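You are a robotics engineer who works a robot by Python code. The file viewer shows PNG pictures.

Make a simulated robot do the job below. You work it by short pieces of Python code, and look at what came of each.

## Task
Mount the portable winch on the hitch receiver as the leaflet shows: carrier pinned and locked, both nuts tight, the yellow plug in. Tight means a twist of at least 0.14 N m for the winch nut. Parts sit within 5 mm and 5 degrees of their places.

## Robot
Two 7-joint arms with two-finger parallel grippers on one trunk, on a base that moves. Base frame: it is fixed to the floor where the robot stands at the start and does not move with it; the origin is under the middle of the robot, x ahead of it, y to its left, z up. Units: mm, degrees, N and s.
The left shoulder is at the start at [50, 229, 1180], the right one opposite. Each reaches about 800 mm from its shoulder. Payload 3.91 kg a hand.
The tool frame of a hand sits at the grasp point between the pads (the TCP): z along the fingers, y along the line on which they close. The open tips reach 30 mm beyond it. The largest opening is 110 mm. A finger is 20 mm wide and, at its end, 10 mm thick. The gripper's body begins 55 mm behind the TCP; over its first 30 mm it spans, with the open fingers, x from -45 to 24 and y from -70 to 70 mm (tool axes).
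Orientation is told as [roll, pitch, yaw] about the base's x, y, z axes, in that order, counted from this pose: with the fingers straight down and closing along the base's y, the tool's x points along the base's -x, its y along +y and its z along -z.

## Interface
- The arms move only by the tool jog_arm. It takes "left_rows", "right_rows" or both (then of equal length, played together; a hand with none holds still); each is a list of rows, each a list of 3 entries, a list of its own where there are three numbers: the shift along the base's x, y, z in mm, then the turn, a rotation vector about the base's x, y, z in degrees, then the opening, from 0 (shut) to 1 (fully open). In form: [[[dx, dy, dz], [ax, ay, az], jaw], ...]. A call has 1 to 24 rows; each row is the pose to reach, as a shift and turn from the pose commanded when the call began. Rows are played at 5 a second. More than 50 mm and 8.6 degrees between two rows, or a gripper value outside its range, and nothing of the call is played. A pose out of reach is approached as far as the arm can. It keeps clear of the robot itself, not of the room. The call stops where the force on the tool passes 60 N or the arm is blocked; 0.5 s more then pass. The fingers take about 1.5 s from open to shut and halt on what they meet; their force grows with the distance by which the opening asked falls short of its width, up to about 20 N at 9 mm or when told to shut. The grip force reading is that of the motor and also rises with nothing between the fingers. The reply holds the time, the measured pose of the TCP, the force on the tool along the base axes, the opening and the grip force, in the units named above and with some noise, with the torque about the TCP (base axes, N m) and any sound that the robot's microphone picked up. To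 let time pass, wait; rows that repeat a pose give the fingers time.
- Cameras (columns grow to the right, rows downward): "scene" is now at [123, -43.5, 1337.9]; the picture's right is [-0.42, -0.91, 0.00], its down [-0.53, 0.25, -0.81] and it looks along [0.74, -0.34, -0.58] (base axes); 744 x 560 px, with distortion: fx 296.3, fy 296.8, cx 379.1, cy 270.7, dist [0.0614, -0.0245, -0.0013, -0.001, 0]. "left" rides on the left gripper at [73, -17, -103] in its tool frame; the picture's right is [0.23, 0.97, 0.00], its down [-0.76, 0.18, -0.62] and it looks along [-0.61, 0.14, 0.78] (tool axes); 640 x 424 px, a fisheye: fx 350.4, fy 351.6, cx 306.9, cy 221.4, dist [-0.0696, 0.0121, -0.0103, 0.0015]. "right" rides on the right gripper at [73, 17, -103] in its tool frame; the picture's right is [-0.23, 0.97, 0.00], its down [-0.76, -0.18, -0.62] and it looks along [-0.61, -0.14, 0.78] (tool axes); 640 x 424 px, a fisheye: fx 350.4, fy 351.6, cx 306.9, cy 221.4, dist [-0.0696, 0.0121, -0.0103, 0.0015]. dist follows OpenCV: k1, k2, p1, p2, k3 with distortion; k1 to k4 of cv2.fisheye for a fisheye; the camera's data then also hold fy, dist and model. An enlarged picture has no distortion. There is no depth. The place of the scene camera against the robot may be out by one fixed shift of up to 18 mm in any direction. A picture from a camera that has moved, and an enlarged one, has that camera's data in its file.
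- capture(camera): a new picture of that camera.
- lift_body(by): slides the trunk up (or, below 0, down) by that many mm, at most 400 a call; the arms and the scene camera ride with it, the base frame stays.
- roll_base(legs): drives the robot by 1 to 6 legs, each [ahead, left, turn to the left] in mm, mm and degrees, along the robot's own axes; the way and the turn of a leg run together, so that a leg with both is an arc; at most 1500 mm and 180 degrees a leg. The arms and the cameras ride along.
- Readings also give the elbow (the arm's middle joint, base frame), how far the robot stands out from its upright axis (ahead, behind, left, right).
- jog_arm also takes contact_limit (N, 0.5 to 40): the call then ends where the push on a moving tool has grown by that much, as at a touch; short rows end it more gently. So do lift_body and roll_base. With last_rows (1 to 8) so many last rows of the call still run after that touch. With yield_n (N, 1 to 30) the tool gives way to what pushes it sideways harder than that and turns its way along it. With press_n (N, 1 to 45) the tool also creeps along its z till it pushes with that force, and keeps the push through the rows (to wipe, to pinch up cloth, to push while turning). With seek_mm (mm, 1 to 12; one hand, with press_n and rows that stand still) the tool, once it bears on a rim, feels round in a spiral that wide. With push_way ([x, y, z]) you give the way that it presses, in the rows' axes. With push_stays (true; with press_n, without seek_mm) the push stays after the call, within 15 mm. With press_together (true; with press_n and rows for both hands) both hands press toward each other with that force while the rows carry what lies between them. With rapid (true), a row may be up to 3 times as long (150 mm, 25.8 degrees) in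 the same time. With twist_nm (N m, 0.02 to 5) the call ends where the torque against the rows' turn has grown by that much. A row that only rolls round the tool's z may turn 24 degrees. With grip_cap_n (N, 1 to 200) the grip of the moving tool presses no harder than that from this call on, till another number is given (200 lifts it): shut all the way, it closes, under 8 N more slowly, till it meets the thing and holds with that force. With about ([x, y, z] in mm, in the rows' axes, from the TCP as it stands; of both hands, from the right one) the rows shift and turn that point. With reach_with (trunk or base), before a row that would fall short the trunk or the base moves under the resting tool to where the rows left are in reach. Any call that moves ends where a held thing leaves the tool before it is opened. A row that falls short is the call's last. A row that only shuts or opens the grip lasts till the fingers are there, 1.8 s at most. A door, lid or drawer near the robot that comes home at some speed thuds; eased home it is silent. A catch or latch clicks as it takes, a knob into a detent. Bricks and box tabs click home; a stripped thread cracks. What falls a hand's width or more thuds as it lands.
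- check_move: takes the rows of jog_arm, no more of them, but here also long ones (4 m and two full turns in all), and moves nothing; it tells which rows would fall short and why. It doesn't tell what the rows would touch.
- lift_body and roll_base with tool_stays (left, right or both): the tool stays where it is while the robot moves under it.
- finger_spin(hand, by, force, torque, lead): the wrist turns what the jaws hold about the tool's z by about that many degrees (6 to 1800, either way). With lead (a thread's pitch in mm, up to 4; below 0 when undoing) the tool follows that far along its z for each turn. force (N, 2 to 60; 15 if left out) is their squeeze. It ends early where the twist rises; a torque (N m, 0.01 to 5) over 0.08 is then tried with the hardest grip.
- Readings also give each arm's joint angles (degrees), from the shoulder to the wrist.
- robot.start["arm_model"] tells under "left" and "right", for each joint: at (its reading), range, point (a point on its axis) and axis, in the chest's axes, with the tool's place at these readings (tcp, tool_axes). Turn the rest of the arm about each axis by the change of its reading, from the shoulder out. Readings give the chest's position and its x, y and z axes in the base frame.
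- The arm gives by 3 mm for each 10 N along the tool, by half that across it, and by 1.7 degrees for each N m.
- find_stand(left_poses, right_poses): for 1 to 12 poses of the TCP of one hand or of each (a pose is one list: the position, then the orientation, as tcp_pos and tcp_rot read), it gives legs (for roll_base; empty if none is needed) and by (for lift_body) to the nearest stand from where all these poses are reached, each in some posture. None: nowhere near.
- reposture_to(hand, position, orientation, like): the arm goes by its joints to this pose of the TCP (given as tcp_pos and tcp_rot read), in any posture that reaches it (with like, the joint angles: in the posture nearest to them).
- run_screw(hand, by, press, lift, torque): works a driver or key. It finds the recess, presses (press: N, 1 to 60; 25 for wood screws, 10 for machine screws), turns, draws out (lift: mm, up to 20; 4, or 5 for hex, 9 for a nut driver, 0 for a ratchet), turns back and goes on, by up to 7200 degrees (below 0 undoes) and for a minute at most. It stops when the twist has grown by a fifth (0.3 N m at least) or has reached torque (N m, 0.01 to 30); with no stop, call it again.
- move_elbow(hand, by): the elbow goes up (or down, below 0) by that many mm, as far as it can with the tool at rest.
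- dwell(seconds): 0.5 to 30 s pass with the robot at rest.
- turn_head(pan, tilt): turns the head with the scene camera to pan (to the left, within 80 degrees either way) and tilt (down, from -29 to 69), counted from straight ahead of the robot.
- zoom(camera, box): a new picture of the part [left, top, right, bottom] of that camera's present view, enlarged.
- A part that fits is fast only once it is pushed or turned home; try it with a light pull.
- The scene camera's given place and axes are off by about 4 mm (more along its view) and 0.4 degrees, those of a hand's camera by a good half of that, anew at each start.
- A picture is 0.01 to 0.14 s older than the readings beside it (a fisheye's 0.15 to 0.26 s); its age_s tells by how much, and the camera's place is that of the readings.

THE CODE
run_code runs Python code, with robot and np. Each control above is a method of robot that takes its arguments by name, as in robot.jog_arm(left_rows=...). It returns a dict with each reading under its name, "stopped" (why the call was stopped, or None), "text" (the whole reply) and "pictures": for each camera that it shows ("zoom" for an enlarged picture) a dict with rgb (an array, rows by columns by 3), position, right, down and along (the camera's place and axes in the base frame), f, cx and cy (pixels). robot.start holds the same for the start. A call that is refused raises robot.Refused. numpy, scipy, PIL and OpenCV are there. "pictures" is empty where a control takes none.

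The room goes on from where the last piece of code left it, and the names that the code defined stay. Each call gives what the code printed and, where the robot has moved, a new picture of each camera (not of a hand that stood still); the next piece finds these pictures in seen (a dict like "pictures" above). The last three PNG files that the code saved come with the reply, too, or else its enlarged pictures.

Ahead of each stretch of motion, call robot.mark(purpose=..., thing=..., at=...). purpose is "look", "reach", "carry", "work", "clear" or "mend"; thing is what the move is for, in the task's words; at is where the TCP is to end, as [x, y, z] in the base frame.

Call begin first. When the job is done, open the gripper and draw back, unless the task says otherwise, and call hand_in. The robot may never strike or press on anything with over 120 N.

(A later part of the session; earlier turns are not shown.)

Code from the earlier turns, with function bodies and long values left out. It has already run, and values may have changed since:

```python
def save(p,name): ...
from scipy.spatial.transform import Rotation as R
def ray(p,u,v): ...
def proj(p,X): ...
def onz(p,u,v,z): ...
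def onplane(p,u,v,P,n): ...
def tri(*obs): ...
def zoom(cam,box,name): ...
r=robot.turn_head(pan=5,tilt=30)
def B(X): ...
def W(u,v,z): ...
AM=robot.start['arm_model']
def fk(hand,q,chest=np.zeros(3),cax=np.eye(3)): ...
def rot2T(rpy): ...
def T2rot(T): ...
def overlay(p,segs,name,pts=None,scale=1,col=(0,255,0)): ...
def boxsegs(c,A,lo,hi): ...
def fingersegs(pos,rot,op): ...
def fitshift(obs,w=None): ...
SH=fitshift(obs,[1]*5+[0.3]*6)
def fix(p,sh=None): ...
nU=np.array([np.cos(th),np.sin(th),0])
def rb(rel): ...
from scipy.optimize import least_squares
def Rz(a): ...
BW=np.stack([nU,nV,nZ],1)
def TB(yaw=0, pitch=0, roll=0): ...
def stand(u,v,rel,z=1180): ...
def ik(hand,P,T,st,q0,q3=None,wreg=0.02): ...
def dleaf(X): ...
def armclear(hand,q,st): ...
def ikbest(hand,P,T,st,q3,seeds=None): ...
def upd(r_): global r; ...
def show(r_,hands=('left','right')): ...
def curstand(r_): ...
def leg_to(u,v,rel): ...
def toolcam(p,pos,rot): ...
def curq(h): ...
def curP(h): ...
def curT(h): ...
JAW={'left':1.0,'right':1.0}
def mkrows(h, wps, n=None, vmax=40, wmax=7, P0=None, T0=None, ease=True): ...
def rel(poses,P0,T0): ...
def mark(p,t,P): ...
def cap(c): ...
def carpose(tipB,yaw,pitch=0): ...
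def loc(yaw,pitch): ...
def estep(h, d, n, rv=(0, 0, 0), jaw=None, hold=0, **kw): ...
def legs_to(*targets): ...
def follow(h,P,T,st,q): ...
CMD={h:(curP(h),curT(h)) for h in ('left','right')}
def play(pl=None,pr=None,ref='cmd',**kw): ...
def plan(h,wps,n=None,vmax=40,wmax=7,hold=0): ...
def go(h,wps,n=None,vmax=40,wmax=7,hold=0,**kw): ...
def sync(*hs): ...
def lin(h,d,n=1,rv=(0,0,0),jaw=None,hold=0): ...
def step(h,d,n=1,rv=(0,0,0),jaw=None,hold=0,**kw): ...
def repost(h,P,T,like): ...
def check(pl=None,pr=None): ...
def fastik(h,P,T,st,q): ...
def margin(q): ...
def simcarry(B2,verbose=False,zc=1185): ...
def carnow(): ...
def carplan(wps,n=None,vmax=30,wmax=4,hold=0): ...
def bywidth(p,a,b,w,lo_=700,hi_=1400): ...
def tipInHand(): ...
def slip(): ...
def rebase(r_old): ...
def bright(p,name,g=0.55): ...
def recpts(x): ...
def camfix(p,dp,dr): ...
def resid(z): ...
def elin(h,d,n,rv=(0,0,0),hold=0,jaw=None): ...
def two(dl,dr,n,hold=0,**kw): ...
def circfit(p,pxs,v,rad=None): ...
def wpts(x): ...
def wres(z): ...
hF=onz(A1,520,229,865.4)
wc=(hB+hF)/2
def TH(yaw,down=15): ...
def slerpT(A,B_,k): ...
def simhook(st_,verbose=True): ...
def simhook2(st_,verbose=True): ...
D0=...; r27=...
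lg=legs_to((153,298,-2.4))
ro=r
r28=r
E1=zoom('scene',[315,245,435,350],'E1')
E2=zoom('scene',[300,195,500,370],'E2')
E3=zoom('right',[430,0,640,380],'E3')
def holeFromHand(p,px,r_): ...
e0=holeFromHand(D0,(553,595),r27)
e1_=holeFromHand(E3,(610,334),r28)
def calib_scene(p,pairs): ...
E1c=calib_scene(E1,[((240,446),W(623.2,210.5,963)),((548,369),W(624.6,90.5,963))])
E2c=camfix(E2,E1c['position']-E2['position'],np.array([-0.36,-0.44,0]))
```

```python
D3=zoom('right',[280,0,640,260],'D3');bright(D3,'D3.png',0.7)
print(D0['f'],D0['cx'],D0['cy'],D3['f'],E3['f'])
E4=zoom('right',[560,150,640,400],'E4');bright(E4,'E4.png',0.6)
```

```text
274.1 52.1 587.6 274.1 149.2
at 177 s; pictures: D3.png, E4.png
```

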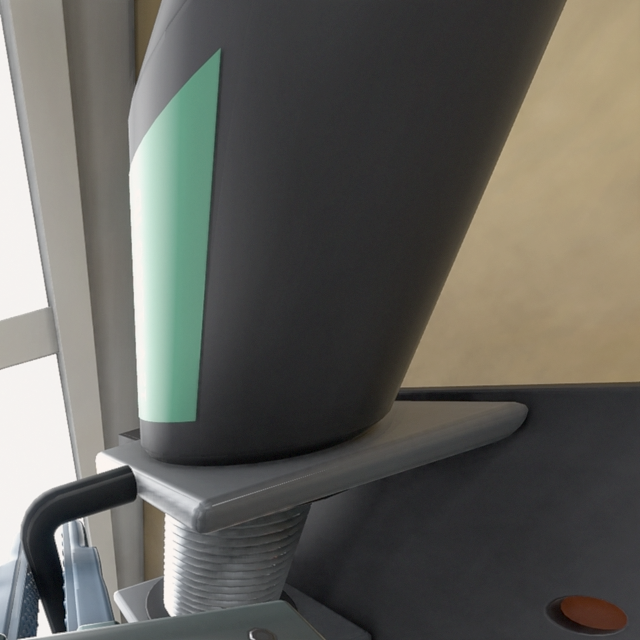

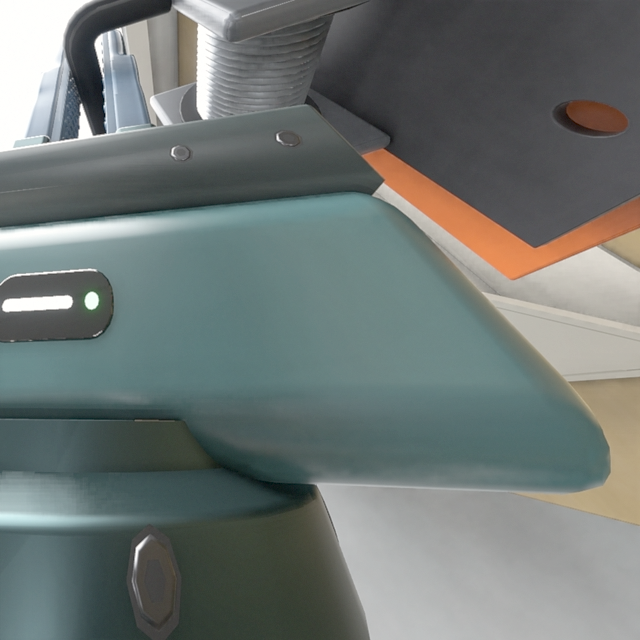

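```python
Cw=BW@Rz(2.77);Ow=wc.copy();Ow[2]=861.4
def onw(p,px,axis,val):
    n=Cw[:,axis];return Cw.T@(onplane(p,*px,Ow+n*val,n)-Ow)
FEAT=[((549,597),(585,615),2,4),((494,411),(528,411),1,-48),((205,520),(200,522),1,-42),((92,461),(97,461),1,-48),((195,422),(196,421),1,-62),((219,59),(221,47),1,-118),((108,594),(114,596),1,42),((355,627),(373,637),1,42)]
MP=np.array([onw(D0,a,ax,val) for a,b,ax,val in FEAT]);print(MP.round(1))
def winchpose(p,pxs,r_):
    P=np.array(r_['right_tcp_pos']);o0=P+W(0,14,-135)
    def f(x):
        Rr=BW@R.from_euler('xyz',x[3:],degrees=True).as_matrix();O=o0+BW@x[:3]
        bar=O+Rr@np.array([1.5,-14,135.1])
        return np.r_[((proj(p,O+MP@Rr.T)-np.array(pxs))/1.5).ravel(),(bar-P)@BW/np.array([1.5,1.0,0.5])]
    s=least_squares(f,np.zeros(6));Rr=BW@R.from_euler('xyz',s.x[3:],degrees=True).as_matrix();O=o0+BW@s.x[:3]
    print('origin',B(O),'rpy',s.x[3:],'res',np.abs(s.fun).max().round(2),'holes',B(O+Rr@[-75,0,0]),B(O+Rr@[75,0,0]));return O,Rr
O,Rr=winchpose(D3,[b for a,b,_,_ in FEAT],r28)
print(proj(E1c,[O+Rr@np.array(x) for x in ([-75,0,4],[-90,52,4],[-90,-52,4])]),'seen (471,303),(351,371),(615,303)')
```

```text
[[ -77.8    0.3    4. ]
 [ -45.5  -48.     7.1]
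 [ -38.9  -42.    93.6]
 [  33.3  -48.    99.7]
 [ -11.2  -62.    78. ]
 [ -29.3 -118.    92.3]
 [  36.9   42.   100.4]
 [ -46.3   42.     9.2]]
origin [715.68 116.01 979.46] rpy [-0.3  -1.01  1.85] res 5.92 holes [640.73 113.59 978.14] [790.63 118.43 980.79]
[[478.65 317.73]
 [358.74 382.87]
 [622.29 312.76]] seen (471,303),(351,371),(615,303)
at 177 s; pictures: none, as the robot has not moved
```

```python
print(r['text']);show(r,('right',));print(B(D3['position']),B(curP('right')+curT('right')@[73,17,-103]))
```

```text
t: 177.0
left_tcp_pos: [709.1, 523.7, 1213.7]
left_tcp_rot: [0.2, -0.1, -76.3]
left_contact_force: [0.2, 0.6, 0.1]
left_moment: [0.0, 0.0, 0.02]
left_opening: 46.2
left_gripper_force: 0.0
left_joint angles: [136.1, 76.0, -117.6, 106.0, -75.2, 103.4, 149.7]
left_elbow: [490.0, 720.3, 1327.3]
right_tcp_pos: [718.3, -82.5, 1117.6]
right_tcp_rot: [-78.4, -0.1, 76.1]
right_contact_force: [-0.8, 0.6, -33.3]
right_moment: [0.12, -0.06, 0.09]
right_opening: 13.8
right_gripper_force: 19.8
right_joint angles: [95.2, 46.1, -118.5, 116.7, -5.9, -66.0, 20.9]
right_elbow: [358.5, -245.1, 1279.0]
trunk travel left (down, up): [-488.0, 15.0]
robot x, y, heading: [227.1, 253.7, -16.6]
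stands out: [605.0, 295.0, 589.0, 510.0]
chest position: [225.1, 251.1, 1268.0]
chest axes: [[0.9576, -0.2879, -0.0031], [0.2879, 0.9576, 0.001], [0.0027, -0.0018, 1.0]]
head pan, tilt: [-14.9, 42.0]
stopped: None t 177.0
right B [ 715.72  102.47 1117.6 ] rot [-78.4  -0.1  90.8] F [ -0.93   0.38 -33.3 ] M [ 0.13 -0.03  0.09] open 13.8 gf 19.8 q [  95.   46. -118.  117.   -6.  -66.   21.] elb [ 409. -146. 1279.] [524, 240, 202]
base [ 155.29  303.02 1268.  ] -1.9000000000000021 head [-14.9, 42.0]
[ 611.97   28.63 1121.2 ] [ 612.44   28.02 1121.53]
at 177 s; pictures: none, as the robot has not moved
```

```python
for z in (986,): print(z,[B(onz(E1c,*px,z)).round(1) for px in ((471,303),(351,371),(615,303),(296,228))])
sync('right')
P0,T0=CMD['right'];T1=Rz(-0.5)@T0
go('right',[(P0+W(0,2,9),T0,0.0),(P0+W(0,34.5,9),T1,0.0)],n=8,hold=5);show(r,('right',));print(B(r['right_mean force']))
F1=zoom('scene',[305,235,425,340],'F1');bright(F1,'F1.png',0.7)
D4=zoom('right',[280,0,640,260],'D4');bright(D4,'D4.png',0.7)
```

```text
986 [array([645.2, 115.2, 986. ]), array([626.5, 167.2, 986. ]), array([629.5,  63.6, 986. ]), array([702.9, 168.1, 986. ])]
stopped: None t 179.7
right B [ 715.54  137.47 1125.  ] rot [-78.6   0.7  90.1] F [ -0.32   0.02 -36.4 ] M [-0.03 -0.02  0.  ] open 13.8 gf 19.6 q [  94.   40. -117.  116.   -3.  -72.   20.] elb [ 437. -121. 1283.] [499, 222, 180]
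base [ 155.29  303.02 1273.5 ] -1.9000000000000021 head [-14.9, 42.0]
[  0.15  -0.34 -36.59]
at 180 s; pictures: scene, right, F1.png, D4.png
```

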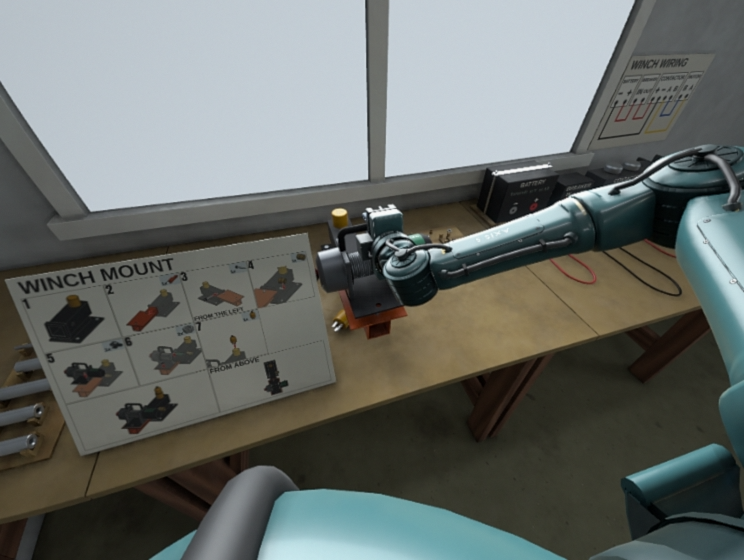

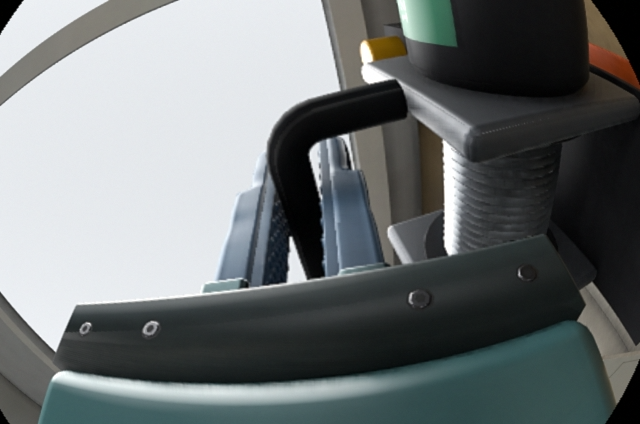

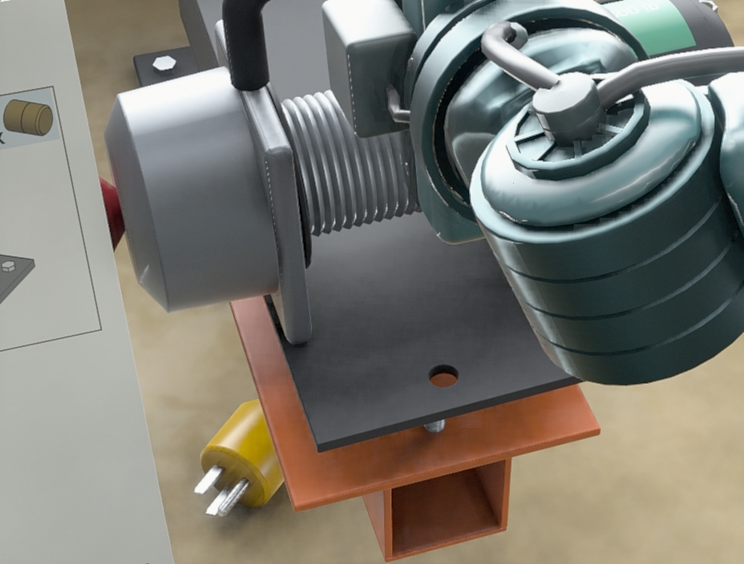

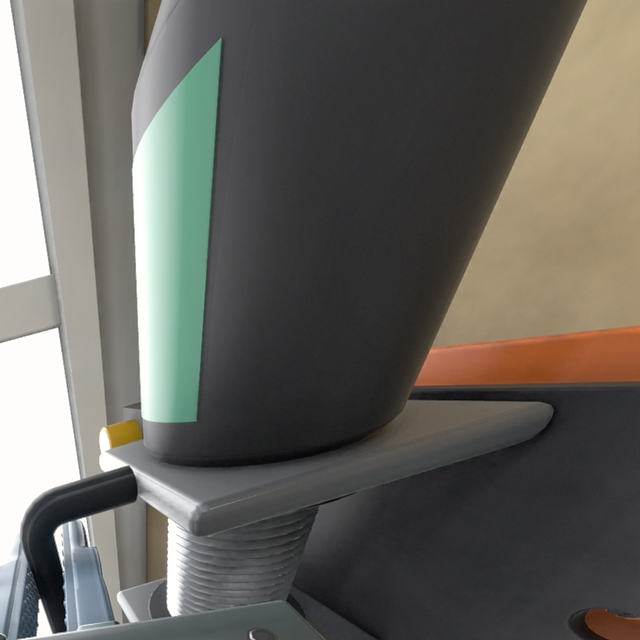

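```python
F1c=calib_scene(F1,[((296,509),W(623.2,210.5,963)),((600,433),W(624.6,90.5,963))])
print('stud base',B(onz(F1c,434,425,963)))
for z in (990,992,994): print(z,[B(onz(F1c,*px,z)).round(1) for px in ((444,376),(317,444),(575,380),(269,298))])
print('carrier edge',B(onz(F1c,296,509,963)),B(onz(F1c,230,302,964)))
O,Rr=winchpose(D4,[(616,628),(553,411),(196,526),(101,460),(196,421),(222,37),(117,596),(388,648)],r)
print(proj(F1c,[O+Rr@np.array(x) for x in ([-75,0,4],[-90,52,4])]),'seen (444,376),(317,444)')
print('plug',B(onz(F1c,232,478,880)))
```

```text
resid [[0.71 2.86 0.22]
 [0.95 1.48 0.18]]
stud base [646.61 150.5  963.  ]
990 [array([646.3, 146.6, 990. ]), array([628.5, 199.3, 990. ]), array([630.3, 100.7, 990. ]), array([705. , 200.2, 990. ])]
992 [array([644.6, 147.1, 992. ]), array([626.9, 199.6, 992. ]), array([628.6, 101.5, 992. ]), array([703. , 200.5, 992. ])]
994 [array([642.8, 147.6, 994. ]), array([625.2, 199.8, 994. ]), array([627. , 102.2, 994. ]), array([701. , 200.8, 994. ])]
carrier edge [623.31 209.82 963.  ] [733.07 212.45 964.  ]
origin [712.13 150.5  987.13] rpy [-0.7   1.05  1.99] res 5.31 holes [637.19 147.9  988.5 ] [787.08 153.1  985.76]
[[447.64 389.8 ]
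 [321.69 457.18]] seen (444,376),(317,444)
plug [710.66 223.55 880.  ]
at 180 s; pictures: none, as the robot has not moved
```

```python
F2=zoom('scene',[345,280,410,325],'F2');bright(F2,'F2.png',0.7)
F3=zoom('right',[575,0,640,260],'F3');bright(F3,'F3.png',0.6)
```

```text
at 180 s; pictures: F2.png, F3.png
```

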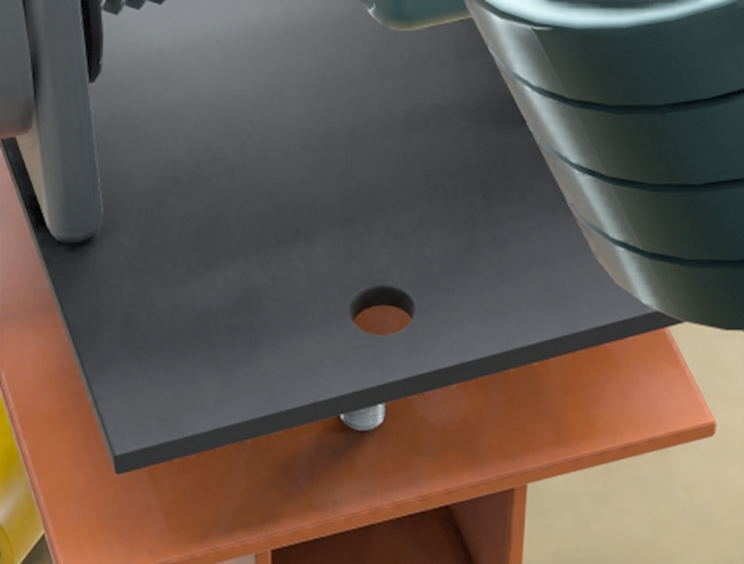

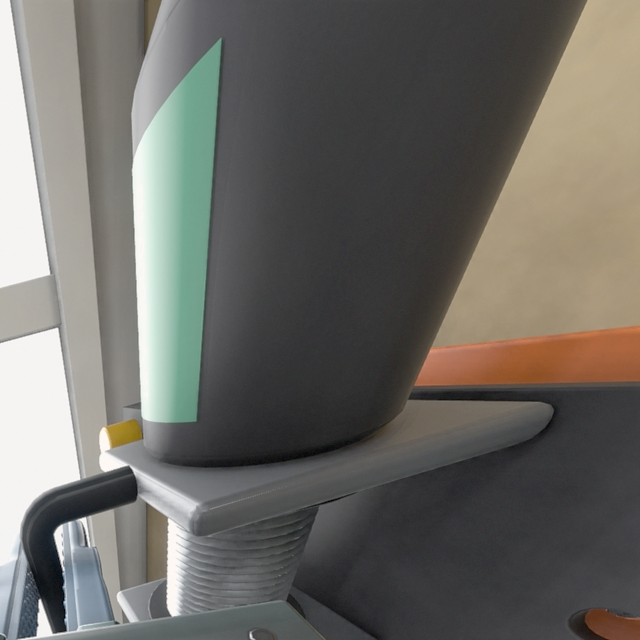

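```python
F2c=calib_scene(F2,[((363,414),W(644,150.7,963))])
print('carrier corner',B(onz(F2c,716,423,963)),B(onz(F2c,120,564,963)))
for z in (989,991,993): print(z,[B(onz(F2c,*px,z)).round(1) for px in ((382,310),(114,457),(655,311),(3,141))])
a,b=B(onz(F2c,114,457,991)),B(onz(F2c,655,311,991));print('winch yaw',np.degrees(np.arctan2(b[0]-a[0],a[1]-b[1])))
a,b=B(onz(F2c,120,564,963)),B(onz(F2c,716,423,963));print('carrier yaw',np.degrees(np.arctan2(b[0]-a[0],a[1]-b[1])))
print('hand cam: winch edge',B(onz(D4,420,386,994)),B(onz(D4,640,383,994)),'carrier edge',B(onz(D4,430,348,963.5)),B(onz(D4,640,326,963.5)))
```

```text
resid [[-0.67  2.22 -1.07]]
carrier corner [623.63  90.78 963.  ] [624.13 200.29 963.  ]
989 [array([644.6, 147. , 989. ]), array([626.2, 199.5, 989. ]), array([630.5, 101.3, 989. ]), array([704.5, 201.7, 989. ])]
991 [array([642.8, 147.5, 991. ]), array([624.5, 199.7, 991. ]), array([628.8, 102.1, 991. ]), array([702.5, 201.9, 991. ])]
993 [array([641.1, 148. , 993. ]), array([622.9, 200. , 993. ]), array([627.2, 102.8, 993. ]), array([700.5, 202.2, 993. ])]
winch yaw 2.518291359422248
carrier yaw -0.25923872713341717
hand cam: winch edge [698.48  95.9  994.  ] [660.88  95.49 994.  ] carrier edge [720.38  90.8  963.5 ] [678.64  90.1  963.5 ]
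at 180 s; pictures: none, as the robot has not moved
```

```python
mark('carry','winch',W(717,137.5,1098))
P0,T0=CMD['right'];T1=R.from_rotvec(np.radians(1.3)*nU).as_matrix()@T0
pr=[(P0+W(0.6,0,-1),slerpT(T0,T1,0.5),0.0),(P0+W(1.3,0.2,-2),T1,0.0),(P0+W(1.3,0.2,-3),T1,0.0)]+[(P0+W(1.3,0.2,-3-3*k),T1,0.0) for k in range(1,11)]
play(pr=pr,contact_limit=8);show(r,('right',))
F2=zoom('scene',[345,280,410,325],'F2');bright(F2,'F2.png',0.7)
```

```text
stopped: None t 182.6
right B [ 717.36  136.81 1100.  ] rot [-79.3  -0.8  90.1] F [ -2.35  -2.06 -21.6 ] M [-0.1   0.   -0.09] open 13.8 gf 20.1 q [  90.   39. -117.  113.   -8.  -72.   23.] elb [ 440. -121. 1265.] [490, 211, 170]
base [ 155.31  302.93 1274.2 ] -1.9000000000000021 head [-14.9, 41.9]
at 183 s; pictures: scene, right, F2.png
```

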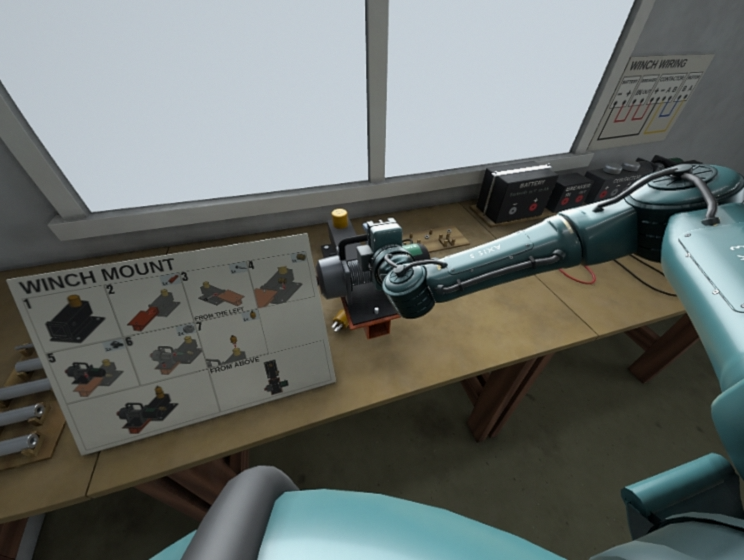

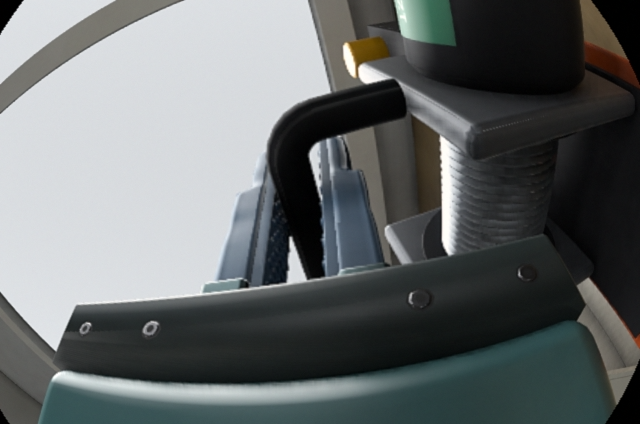

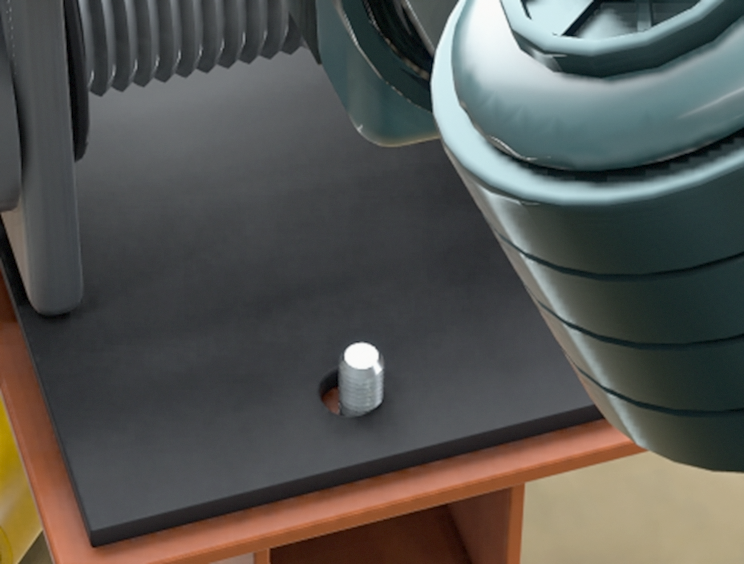

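```python
import inspect
ps=cap('scene'); pr_=cap('right'); pl_=cap('left')
bright(ps,'s.png',1.0); bright(pr_,'r.png',1.0); bright(pl_,'l.png',1.0)
show(r)
```

```text
stopped: None t 182.6
left B [ 550.91  686.16 1214.7 ] rot [  0.3  -0.2 -61.6] F [0.16 0.56 0.  ] M [ 0.02 -0.    0.01] open 46.2 gf 0.1 q [ 136.   76. -118.  106.  -76.  103.  150.] elb [ 290.  822. 1332.] [496, 330, 285]
right B [ 717.36  136.81 1100.  ] rot [-79.3  -0.8  90.1] F [ -2.35  -2.06 -21.6 ] M [-0.1   0.   -0.09] open 13.8 gf 20.1 q [  90.   39. -117.  113.   -8.  -72.   23.] elb [ 440. -121. 1265.] [490, 211, 170]
base [ 155.31  302.93 1274.2 ] -1.9000000000000021 head [-14.9, 41.9]
at 183 s; pictures: s.png, r.png, l.png
```

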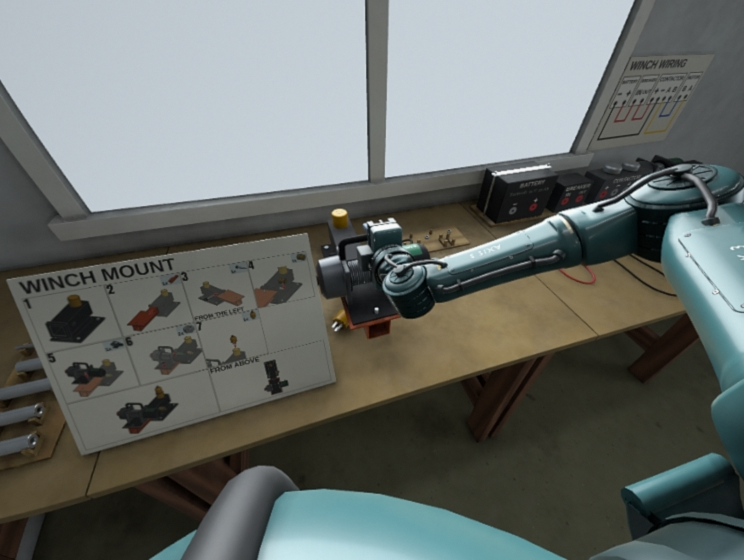

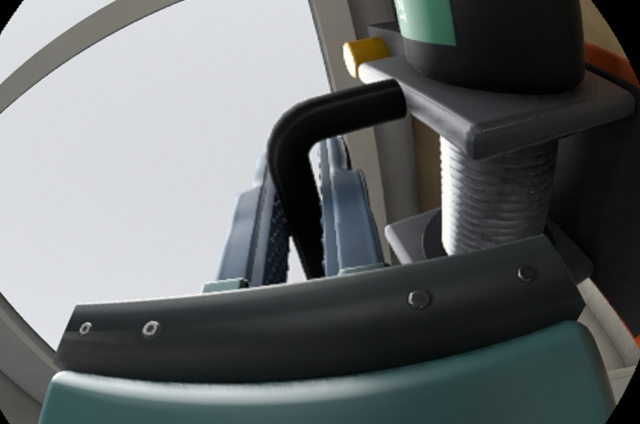

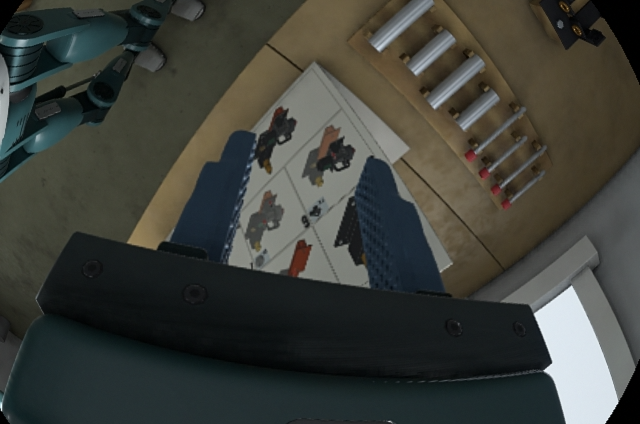

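```python
z1=zoom('scene',[310,240,420,345],'z1.png')
z2=zoom('scene',[20,260,340,450],'z2.png')
z3=zoom('right',[480,0,640,260],'z3.png')
```

```text
at 183 s; pictures: z1.png.png, z2.png.png, z3.png.png
```

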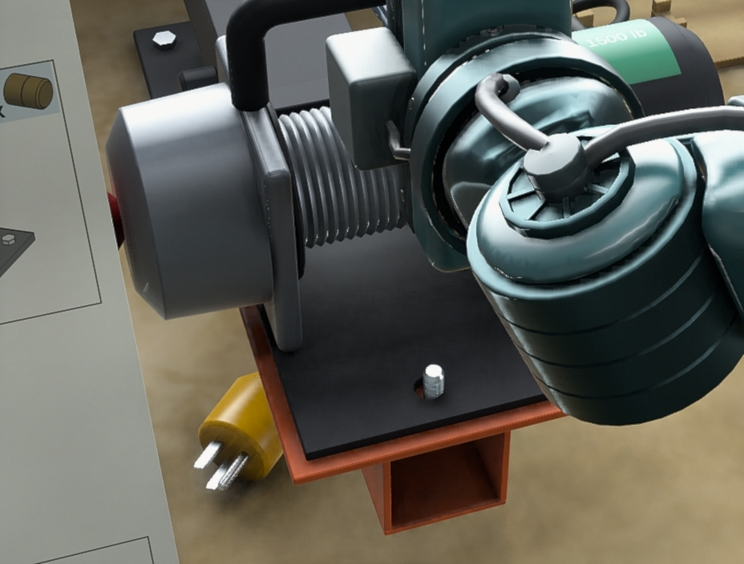

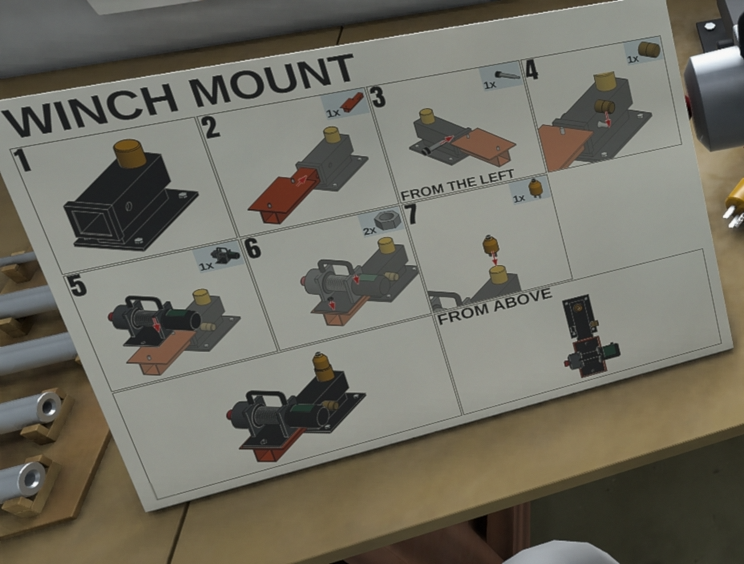

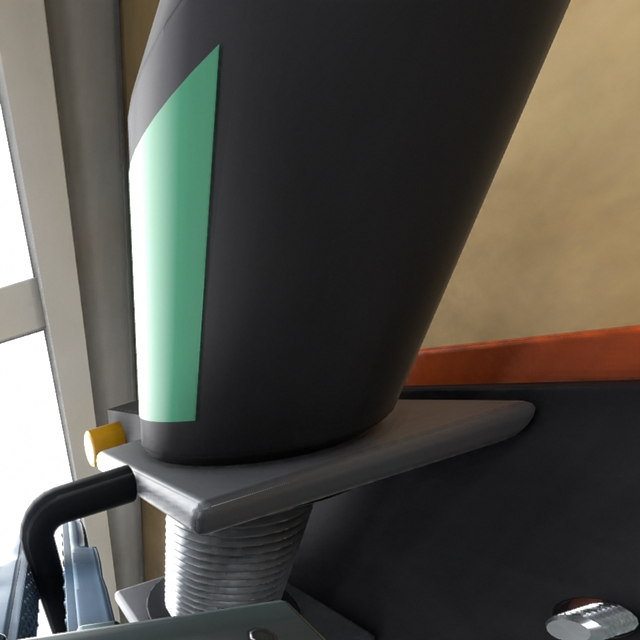

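```python
print(B(CMD['right'][0]), JAW)
mark('carry','winch',W(717.4,136.8,1099))
play(pr=elin('right',(1,1,-8.5),5,hold=3))
show(r,('right',))
print(r['text'][-400:])
z1=zoom('scene',[310,240,420,345],'z1')
z3=zoom('right',[480,0,640,260],'z3')
```

```text
[ 717.02  137.17 1093.6 ] {'left': 0.42, 'right': 0.0}
stopped: None t 184.3
right B [ 717.24  136.89 1099.9 ] rot [-80.1  -0.8  90.1] F [-4.47 -5.41 -7.7 ] M [-0.05  0.13  0.02] open 13.8 gf 20.1 q [  89.   39. -117.  113.   -9.  -72.   24.] elb [ 439. -119. 1262.] [490, 210, 169]
base [ 155.31  302.93 1273.1 ] -1.9000000000000021 head [-14.9, 42.0]
 -71.8, 23.5]
right_elbow: [394.1, -226.3, 1261.7]
right joints allow a turn about the tool's z of: [250.0, -220.0]
trunk travel left (down, up): [-494.0, 9.0]
robot x, y, heading: [227.1, 253.6, -16.6]
stands out: [604.0, 295.0, 589.0, 479.0]
chest position: [222.5, 251.1, 1273.1]
chest axes: [[0.9576, -0.288, -0.0002], [0.288, 0.9576, 0.001], [-0.0001, -0.001, 1.0]]
head pan, tilt: [-14.9, 42.0]
at 184 s; pictures: scene, z1.png, z3.png
```

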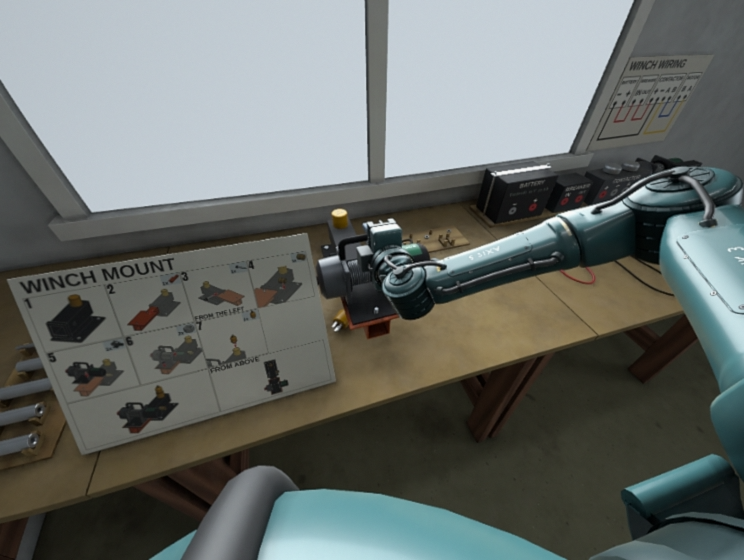

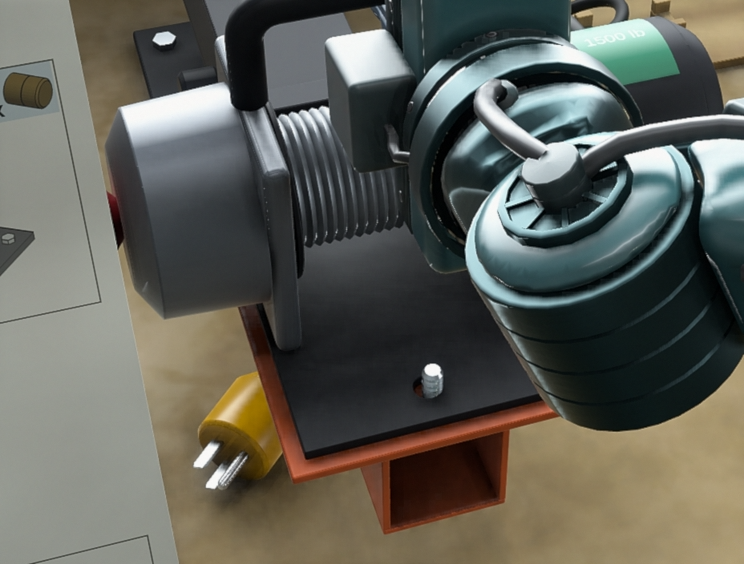

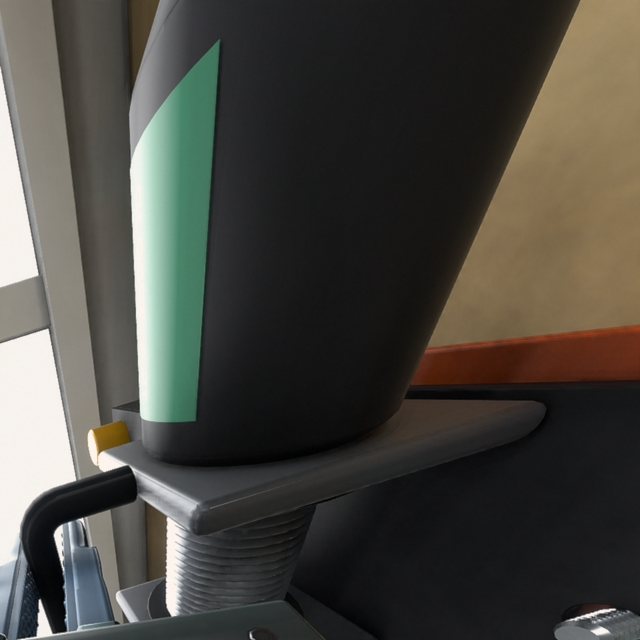

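```python
print(AM['right']['range'])
qv=np.array([60,40,-90,80,0,30,0.])
def chain(h,poses,st,q):
    out=[]
    for P,T in poses:
        q,e=fastik(h,P,T,st,q); out.append((q.copy(),e))
    return out
def seq(h,wps,st,q,P0,T0):
    rows=mkrows(h,[(P,T,0) for P,T in wps],P0=P0,T0=T0)
    m=1e9;E=0
    for P,T,_ in rows:
        q,e=fastik(h,P,T,st,q);m=min(m,margin(q));E=max(E,e)
    return q,m,E
st0=curstand(r);q=curq('right');P0,T0=curP('right'),curT('right')
q,m,E=seq('right',[(W(660,137,1110),T0),(W(640,100,1190),TB(90,0,0))],st0,q,P0,T0);print(q.round(),m,E)
for S in [(365,20,0,1180),(365,60,0,1180),(365,100,0,1180),(365,60,0,1230),(365,100,0,1130),(365,140,0,1130)]:
    st=stand(*S);print(S)
    for nm,P,T in [('n1',W(982,-122,896),TB(90)),('n2',W(993,-210,896),TB(90)),('f',W(644,151,1005),TB(0)),('f90',W(644,151,1005),TB(90)),('f-90',W(644,151,1005),TB(-90)),('fl',W(634,151,1000),TB(0,20)),('r',W(793,152,1005),TB(90)),('r180',W(793,152,1005),TB(180)),('rl',W(803,152,1000),TB(180,20))]:
        best=None
        for q7 in (-150,0,150):
            q0=np.array([50,30,-60,70,0,50,q7]);qq,e=ik('right',P,T,st,q0)
            s=e*10-margin(qq)
            if best is None or s<best[0]: best=(s,qq,e)
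        print('  ',nm,best[1].round(),round(best[2],1),round(margin(best[1])))
```

```text
[[-66.0, 170.0], [-23.0, 147.0], [-147.0, 147.0], [2.0, 144.0], [-164.0, 164.0], [-115.0, 115.0], [-172.0, 172.0]]
[ 112.   37. -103.   90.  108.  -91.  -41.] 14.902348182690758 0.018709442739163112
(365, 20, 0, 1180)
   n1 [  90.   11. -116.   44.  -71.   72.  120.] 0.0 24
   n2 [  89.   18. -115.   41.  -71.   73.  110.] 0.0 21
   f [ 95.  -9. -91.  99.  95. -87. 108.] 0.0 14
   f90 [ 93.  -9. -90.  99.  93. -89.  18.] 0.0 14
   f-90 [ 109.  -11. -101.   99.  -73.   73.   15.] 0.0 12
   fl [106. -15. -98. 108.  84. -85. 124.] 0.0 8
   r [  81.  -11.  -76.   70.   76. -102.  -12.] 0.0 12
   r180 [  77.  -12.  -71.   70.   70. -106. -103.] 0.0 9
   rl [  95.  -17. -100.   45.  -61.   95.   61.] 0.0 6
(365, 60, 0, 1180)
   n1 [  90.   16. -115.   46.  -72.   72.  117.] 0.0 26
   n2 [  89.   22. -114.   40.  -71.   73.  105.] 0.0 20
   f [100.  -2. -95. 107.  98. -82. 108.] 0.0 21
   f90 [ 97.  -2. -92. 107.  96. -86.  19.] 0.0 21
   f-90 [ 107.   -3. -100.  107.  -77.   75.   17.] 0.0 20
   fl [ 98.  -8. -95. 117.  78. -92. 124.] 0.0 15
   r [ 84.  -2. -80.  79.  82. -99. -10.] 0.0 16
   r180 [ 114.   -7. -117.   79.  -58.   68.   74.] 0.0 16
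   rl [ 95.  -8. -98.  57. -63.  94.  64.] 0.0 15
(365, 100, 0, 1180)
   n1 [  90.   21. -114.   47.  -73.   72.  114.] 0.0 27
   n2 [  88.   25. -114.   37.  -71.   74.  100.] 0.0 17
   f [103.   5. -97. 115. 100. -79. 108.] 0.0 28
   f90 [ 99.   5. -94. 115.  97. -83.  19.] 0.0 28
   f-90 [104.   5. -98. 115. -80.  79.  18.] 0.0 28
   fl [ 113.   -3. -103.  125.   85.  -77.  128.] 0.0 19
   r [ 86.   6. -83.  87.  86. -97.  -9.] 0.0 18
   r180 [ 111.    2. -112.   87.  -67.   71.   76.] 0.0 25
   rl [ 94.   0. -97.  66. -66.  94.  65.] 0.0 21
(365, 60, 0, 1230)
   n1 [  85.   13. -117.   40.  -71.   68.  115.] 0.0 20
   n2 [  83.   18. -116.   32.  -69.   69.  102.] 0.0 12
   f [ 90.  -2. -96. 107.  88. -84. 109.] 0.0 21
   f90 [ 91.  -2. -97. 107.  89. -83.  19.] 0.0 21
   f-90 [ 101.   -4. -104.  107.  -84.   72.   19.] 0.0 19
   fl [  94.   -9. -102.  116. -108.   89.  -54.] 0.0 14
   r [ 79.  -2. -83.  79.  77. -95. -11.] 0.0 20
   r180 [ 104.   -6. -114.   79.  -70.   69.   78.] 0.0 17
   rl [  90.   -8. -102.   56.  -65.   89.   62.] 0.0 15
(365, 100, 0, 1130)
   n1 [  95.   23. -112.   51.  -74.   77.  115.] 0.0 31
   n2 [  93.   27. -112.   41.  -72.   79.  102.] 0.0 21
   f [110.   6. -93. 114. 108. -81. 106.] 0.0 29
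   f90 [ 106.    6.  -90.  114.  -75.   85. -163.] 0.0 9
   f-90 [109.   6. -93. 114. -73.  82.  16.] 0.0 29
   fl [113.   0. -93. 124. -89.  85. -57.] 0.0 20
   r [  91.    5.  -79.   85.   90. -101.   -9.] 0.0 14
   r180 [ 118.    2. -113.   85.  -58.   73.   73.] 0.0 25
   rl [ 109.   -2. -111.   65.  -46.   90.   60.] 0.0 21
(365, 140, 0, 1130)
   n1 [  94.   26. -111.   50.  -74.   78.  111.] 0.0 30
   n2 [  93.   28. -113.   36.  -71.   79.   96.] 0.0 16
   f [114.  13. -97. 120. -70.  78. -76.] 0.0 24
   f90 [ 103.   13.  -88.  120.  -76.   88. -163.] 0.0 9
   f-90 [106.  14. -90. 120. -75.  85.  16.] 0.0 24
   fl [108.   8. -91. 131. -92.  91. -57.] 0.0 13
   r [  92.   12.  -81.   92.   92. -100.  -10.] 0.0 15
   r180 [ 116.   10. -110.   92.  -64.   76.   74.] 0.0 33
   rl [ 109.    5. -110.   73.  -49.   89.   60.] 0.0 26
at 184 s; pictures: none, as the robot has not moved
```

```python
sync('left')
Pc,Tc=CMD['right'];off=Pc-curP('right')
print('off',B(off+W(0,0,0)) if False else off@BW)
mark('clear','winch',W(640,100,1190))
p1=elin('right',(-1,-2,-4),2)
p1+= [(p1[-1][0],p1[-1][1],0.33)]
play(pr=p1)
show(r,('right',))
if not r['stopped']:
    sync('right')
    P0,T0=CMD['right']
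    pr=plan('right',[(P0-52*T0[:,2],T0,0.33),(W(640,115,1150),slerpT(T0,TB(90),0.4) if True else None,0.33),(W(640,100,1195),TB(90),0.30)],vmax=30,wmax=7)
    pl=plan('left',[(W(385,765,1213),None,None)],n=len(pr))
    print(len(pr));print(check(pl,pr))
```

```text
off [  0.78   1.29 -14.8 ]
stopped: None t 185.6
right B [ 717.07  138.7  1095.1 ] rot [-79.8  -1.   90.1] F [-0.17  0.26 -0.1 ] M [ 0.03  0.03 -0.01] open 35.8 gf 0.0 q [  88.   39. -117.  112.   -9.  -72.   24.] elb [ 435. -120. 1258.] [487, 208, 167]
base [ 155.29  303.02 1275.  ] -1.9000000000000021 head [-14.9, 42.0]
17
every row is in reach
at 186 s; pictures: scene, right
```

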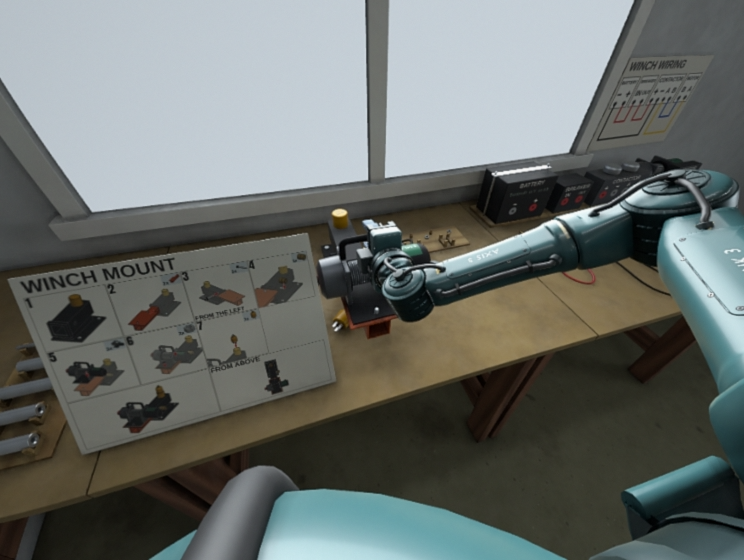

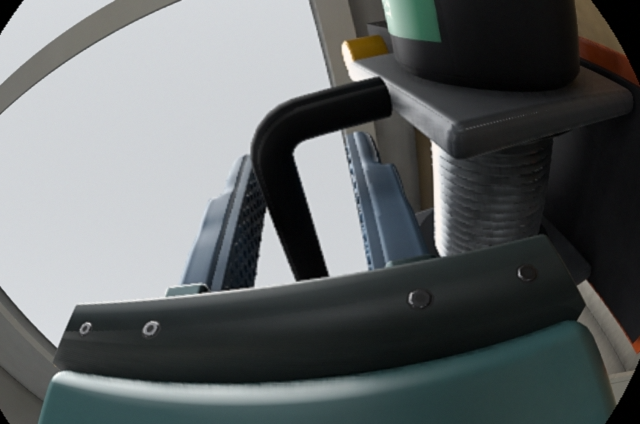

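```python
wA=zoom('right',[340,0,640,260],'wA')
play(pl,pr)
show(r)
wB=cap('right');bright(wB,'r.png',0.7)
z1=zoom('scene',[300,200,480,345],'z1')
```

```text
stopped: None t 189.7
left B [ 383.5   765.89 1212.6 ] rot [  0.3  -0.2 -61.6] F [-0.95  0.06 -0.6 ] M [-0.   -0.02 -0.02] open 46.2 gf 0.0 q [ 96. 112. -67. 124. -75. 115. 135.] elb [ 120.  824. 1272.] [523, 450, 418]
right B [ 638.75   99.13 1194.2 ] rot [-0.1 -0.2 90.2] F [ 0.18 -0.68 -0.4 ] M [ 0.02  0.01 -0.02] open 33.1 gf 0.1 q [ 114.   38. -104.   90.  109.  -91.  -42.] elb [ 424. -113. 1371.] [529, 314, 270]
base [ 155.29  303.02 1273.5 ] -1.9000000000000021 head [-14.9, 42.0]
at 190 s; pictures: scene, right, left, wA.png, r.png, z1.png
```

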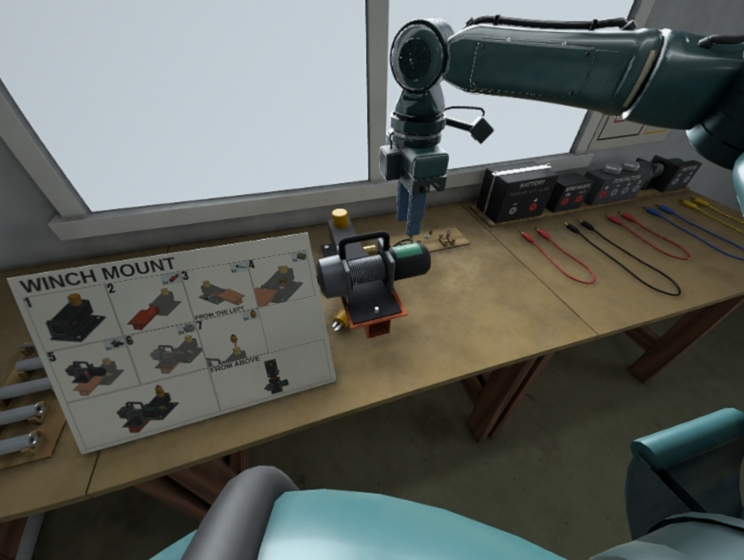

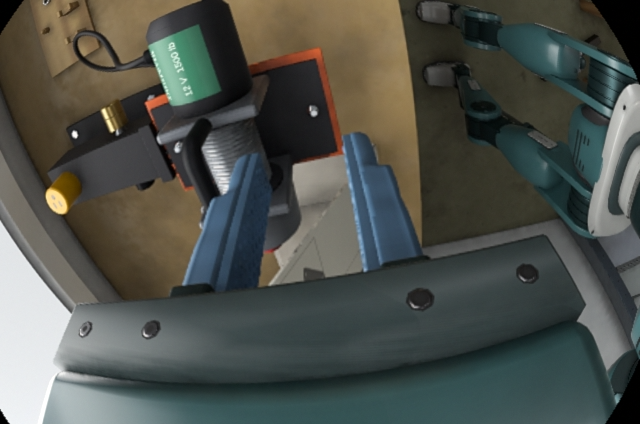

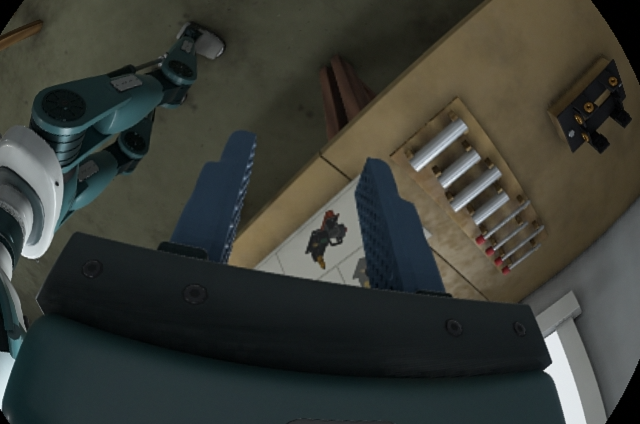

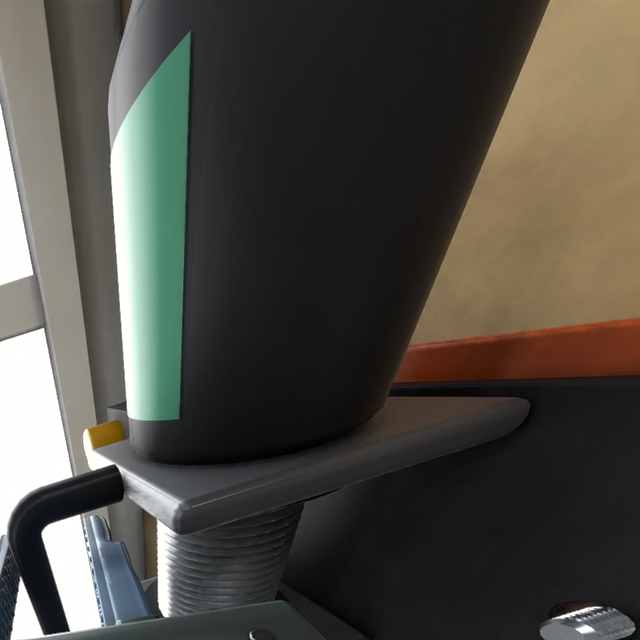

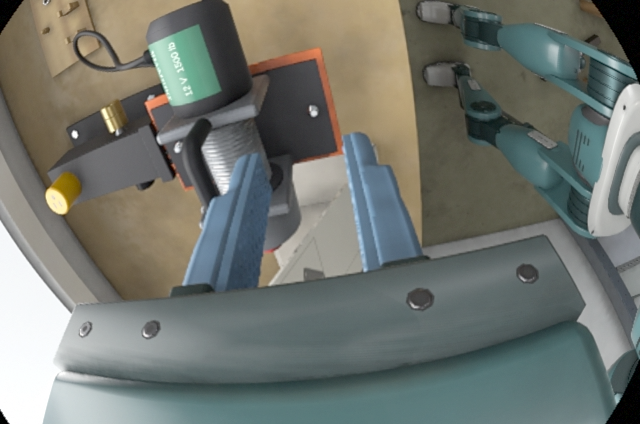

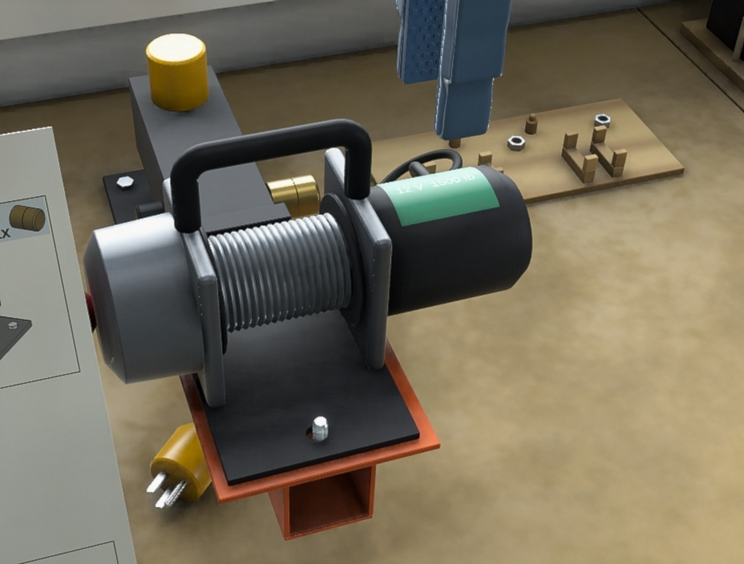

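```python
wB1=zoom('right',[135,60,295,220],'wB1');bright(wB1,'wB1.png',0.7)
wB2=zoom('right',[240,40,360,160],'wB2');bright(wB2,'wB2.png',0.7)
g1=zoom('scene',[360,100,500,245],'g1');bright(g1,'g1.png',0.7)
g1pose=(curP('right'),r['right_tcp_rot'] if 'right_tcp_rot' in r else None)
print([k for k in r.keys()])
```

```text
['stopped', 'text', 't', 'left_tcp_pos', 'left_tcp_rot', 'left_contact_force', 'left_moment', 'left_opening', 'left_gripper_force', 'left_joint angles', 'left_elbow', 'right_tcp_pos', 'right_tcp_rot', 'right_contact_force', 'right_moment', 'right_opening', 'right_gripper_force', 'right_joint angles', 'right_elbow', "left joints allow a turn about the tool's z of", "right joints allow a turn about the tool's z of", 'trunk travel left (down, up)', 'robot x, y, heading', 'stands out', 'chest position', 'chest axes', 'head pan, tilt', 'pictures']
at 190 s; pictures: wB1.png, wB2.png, g1.png
```

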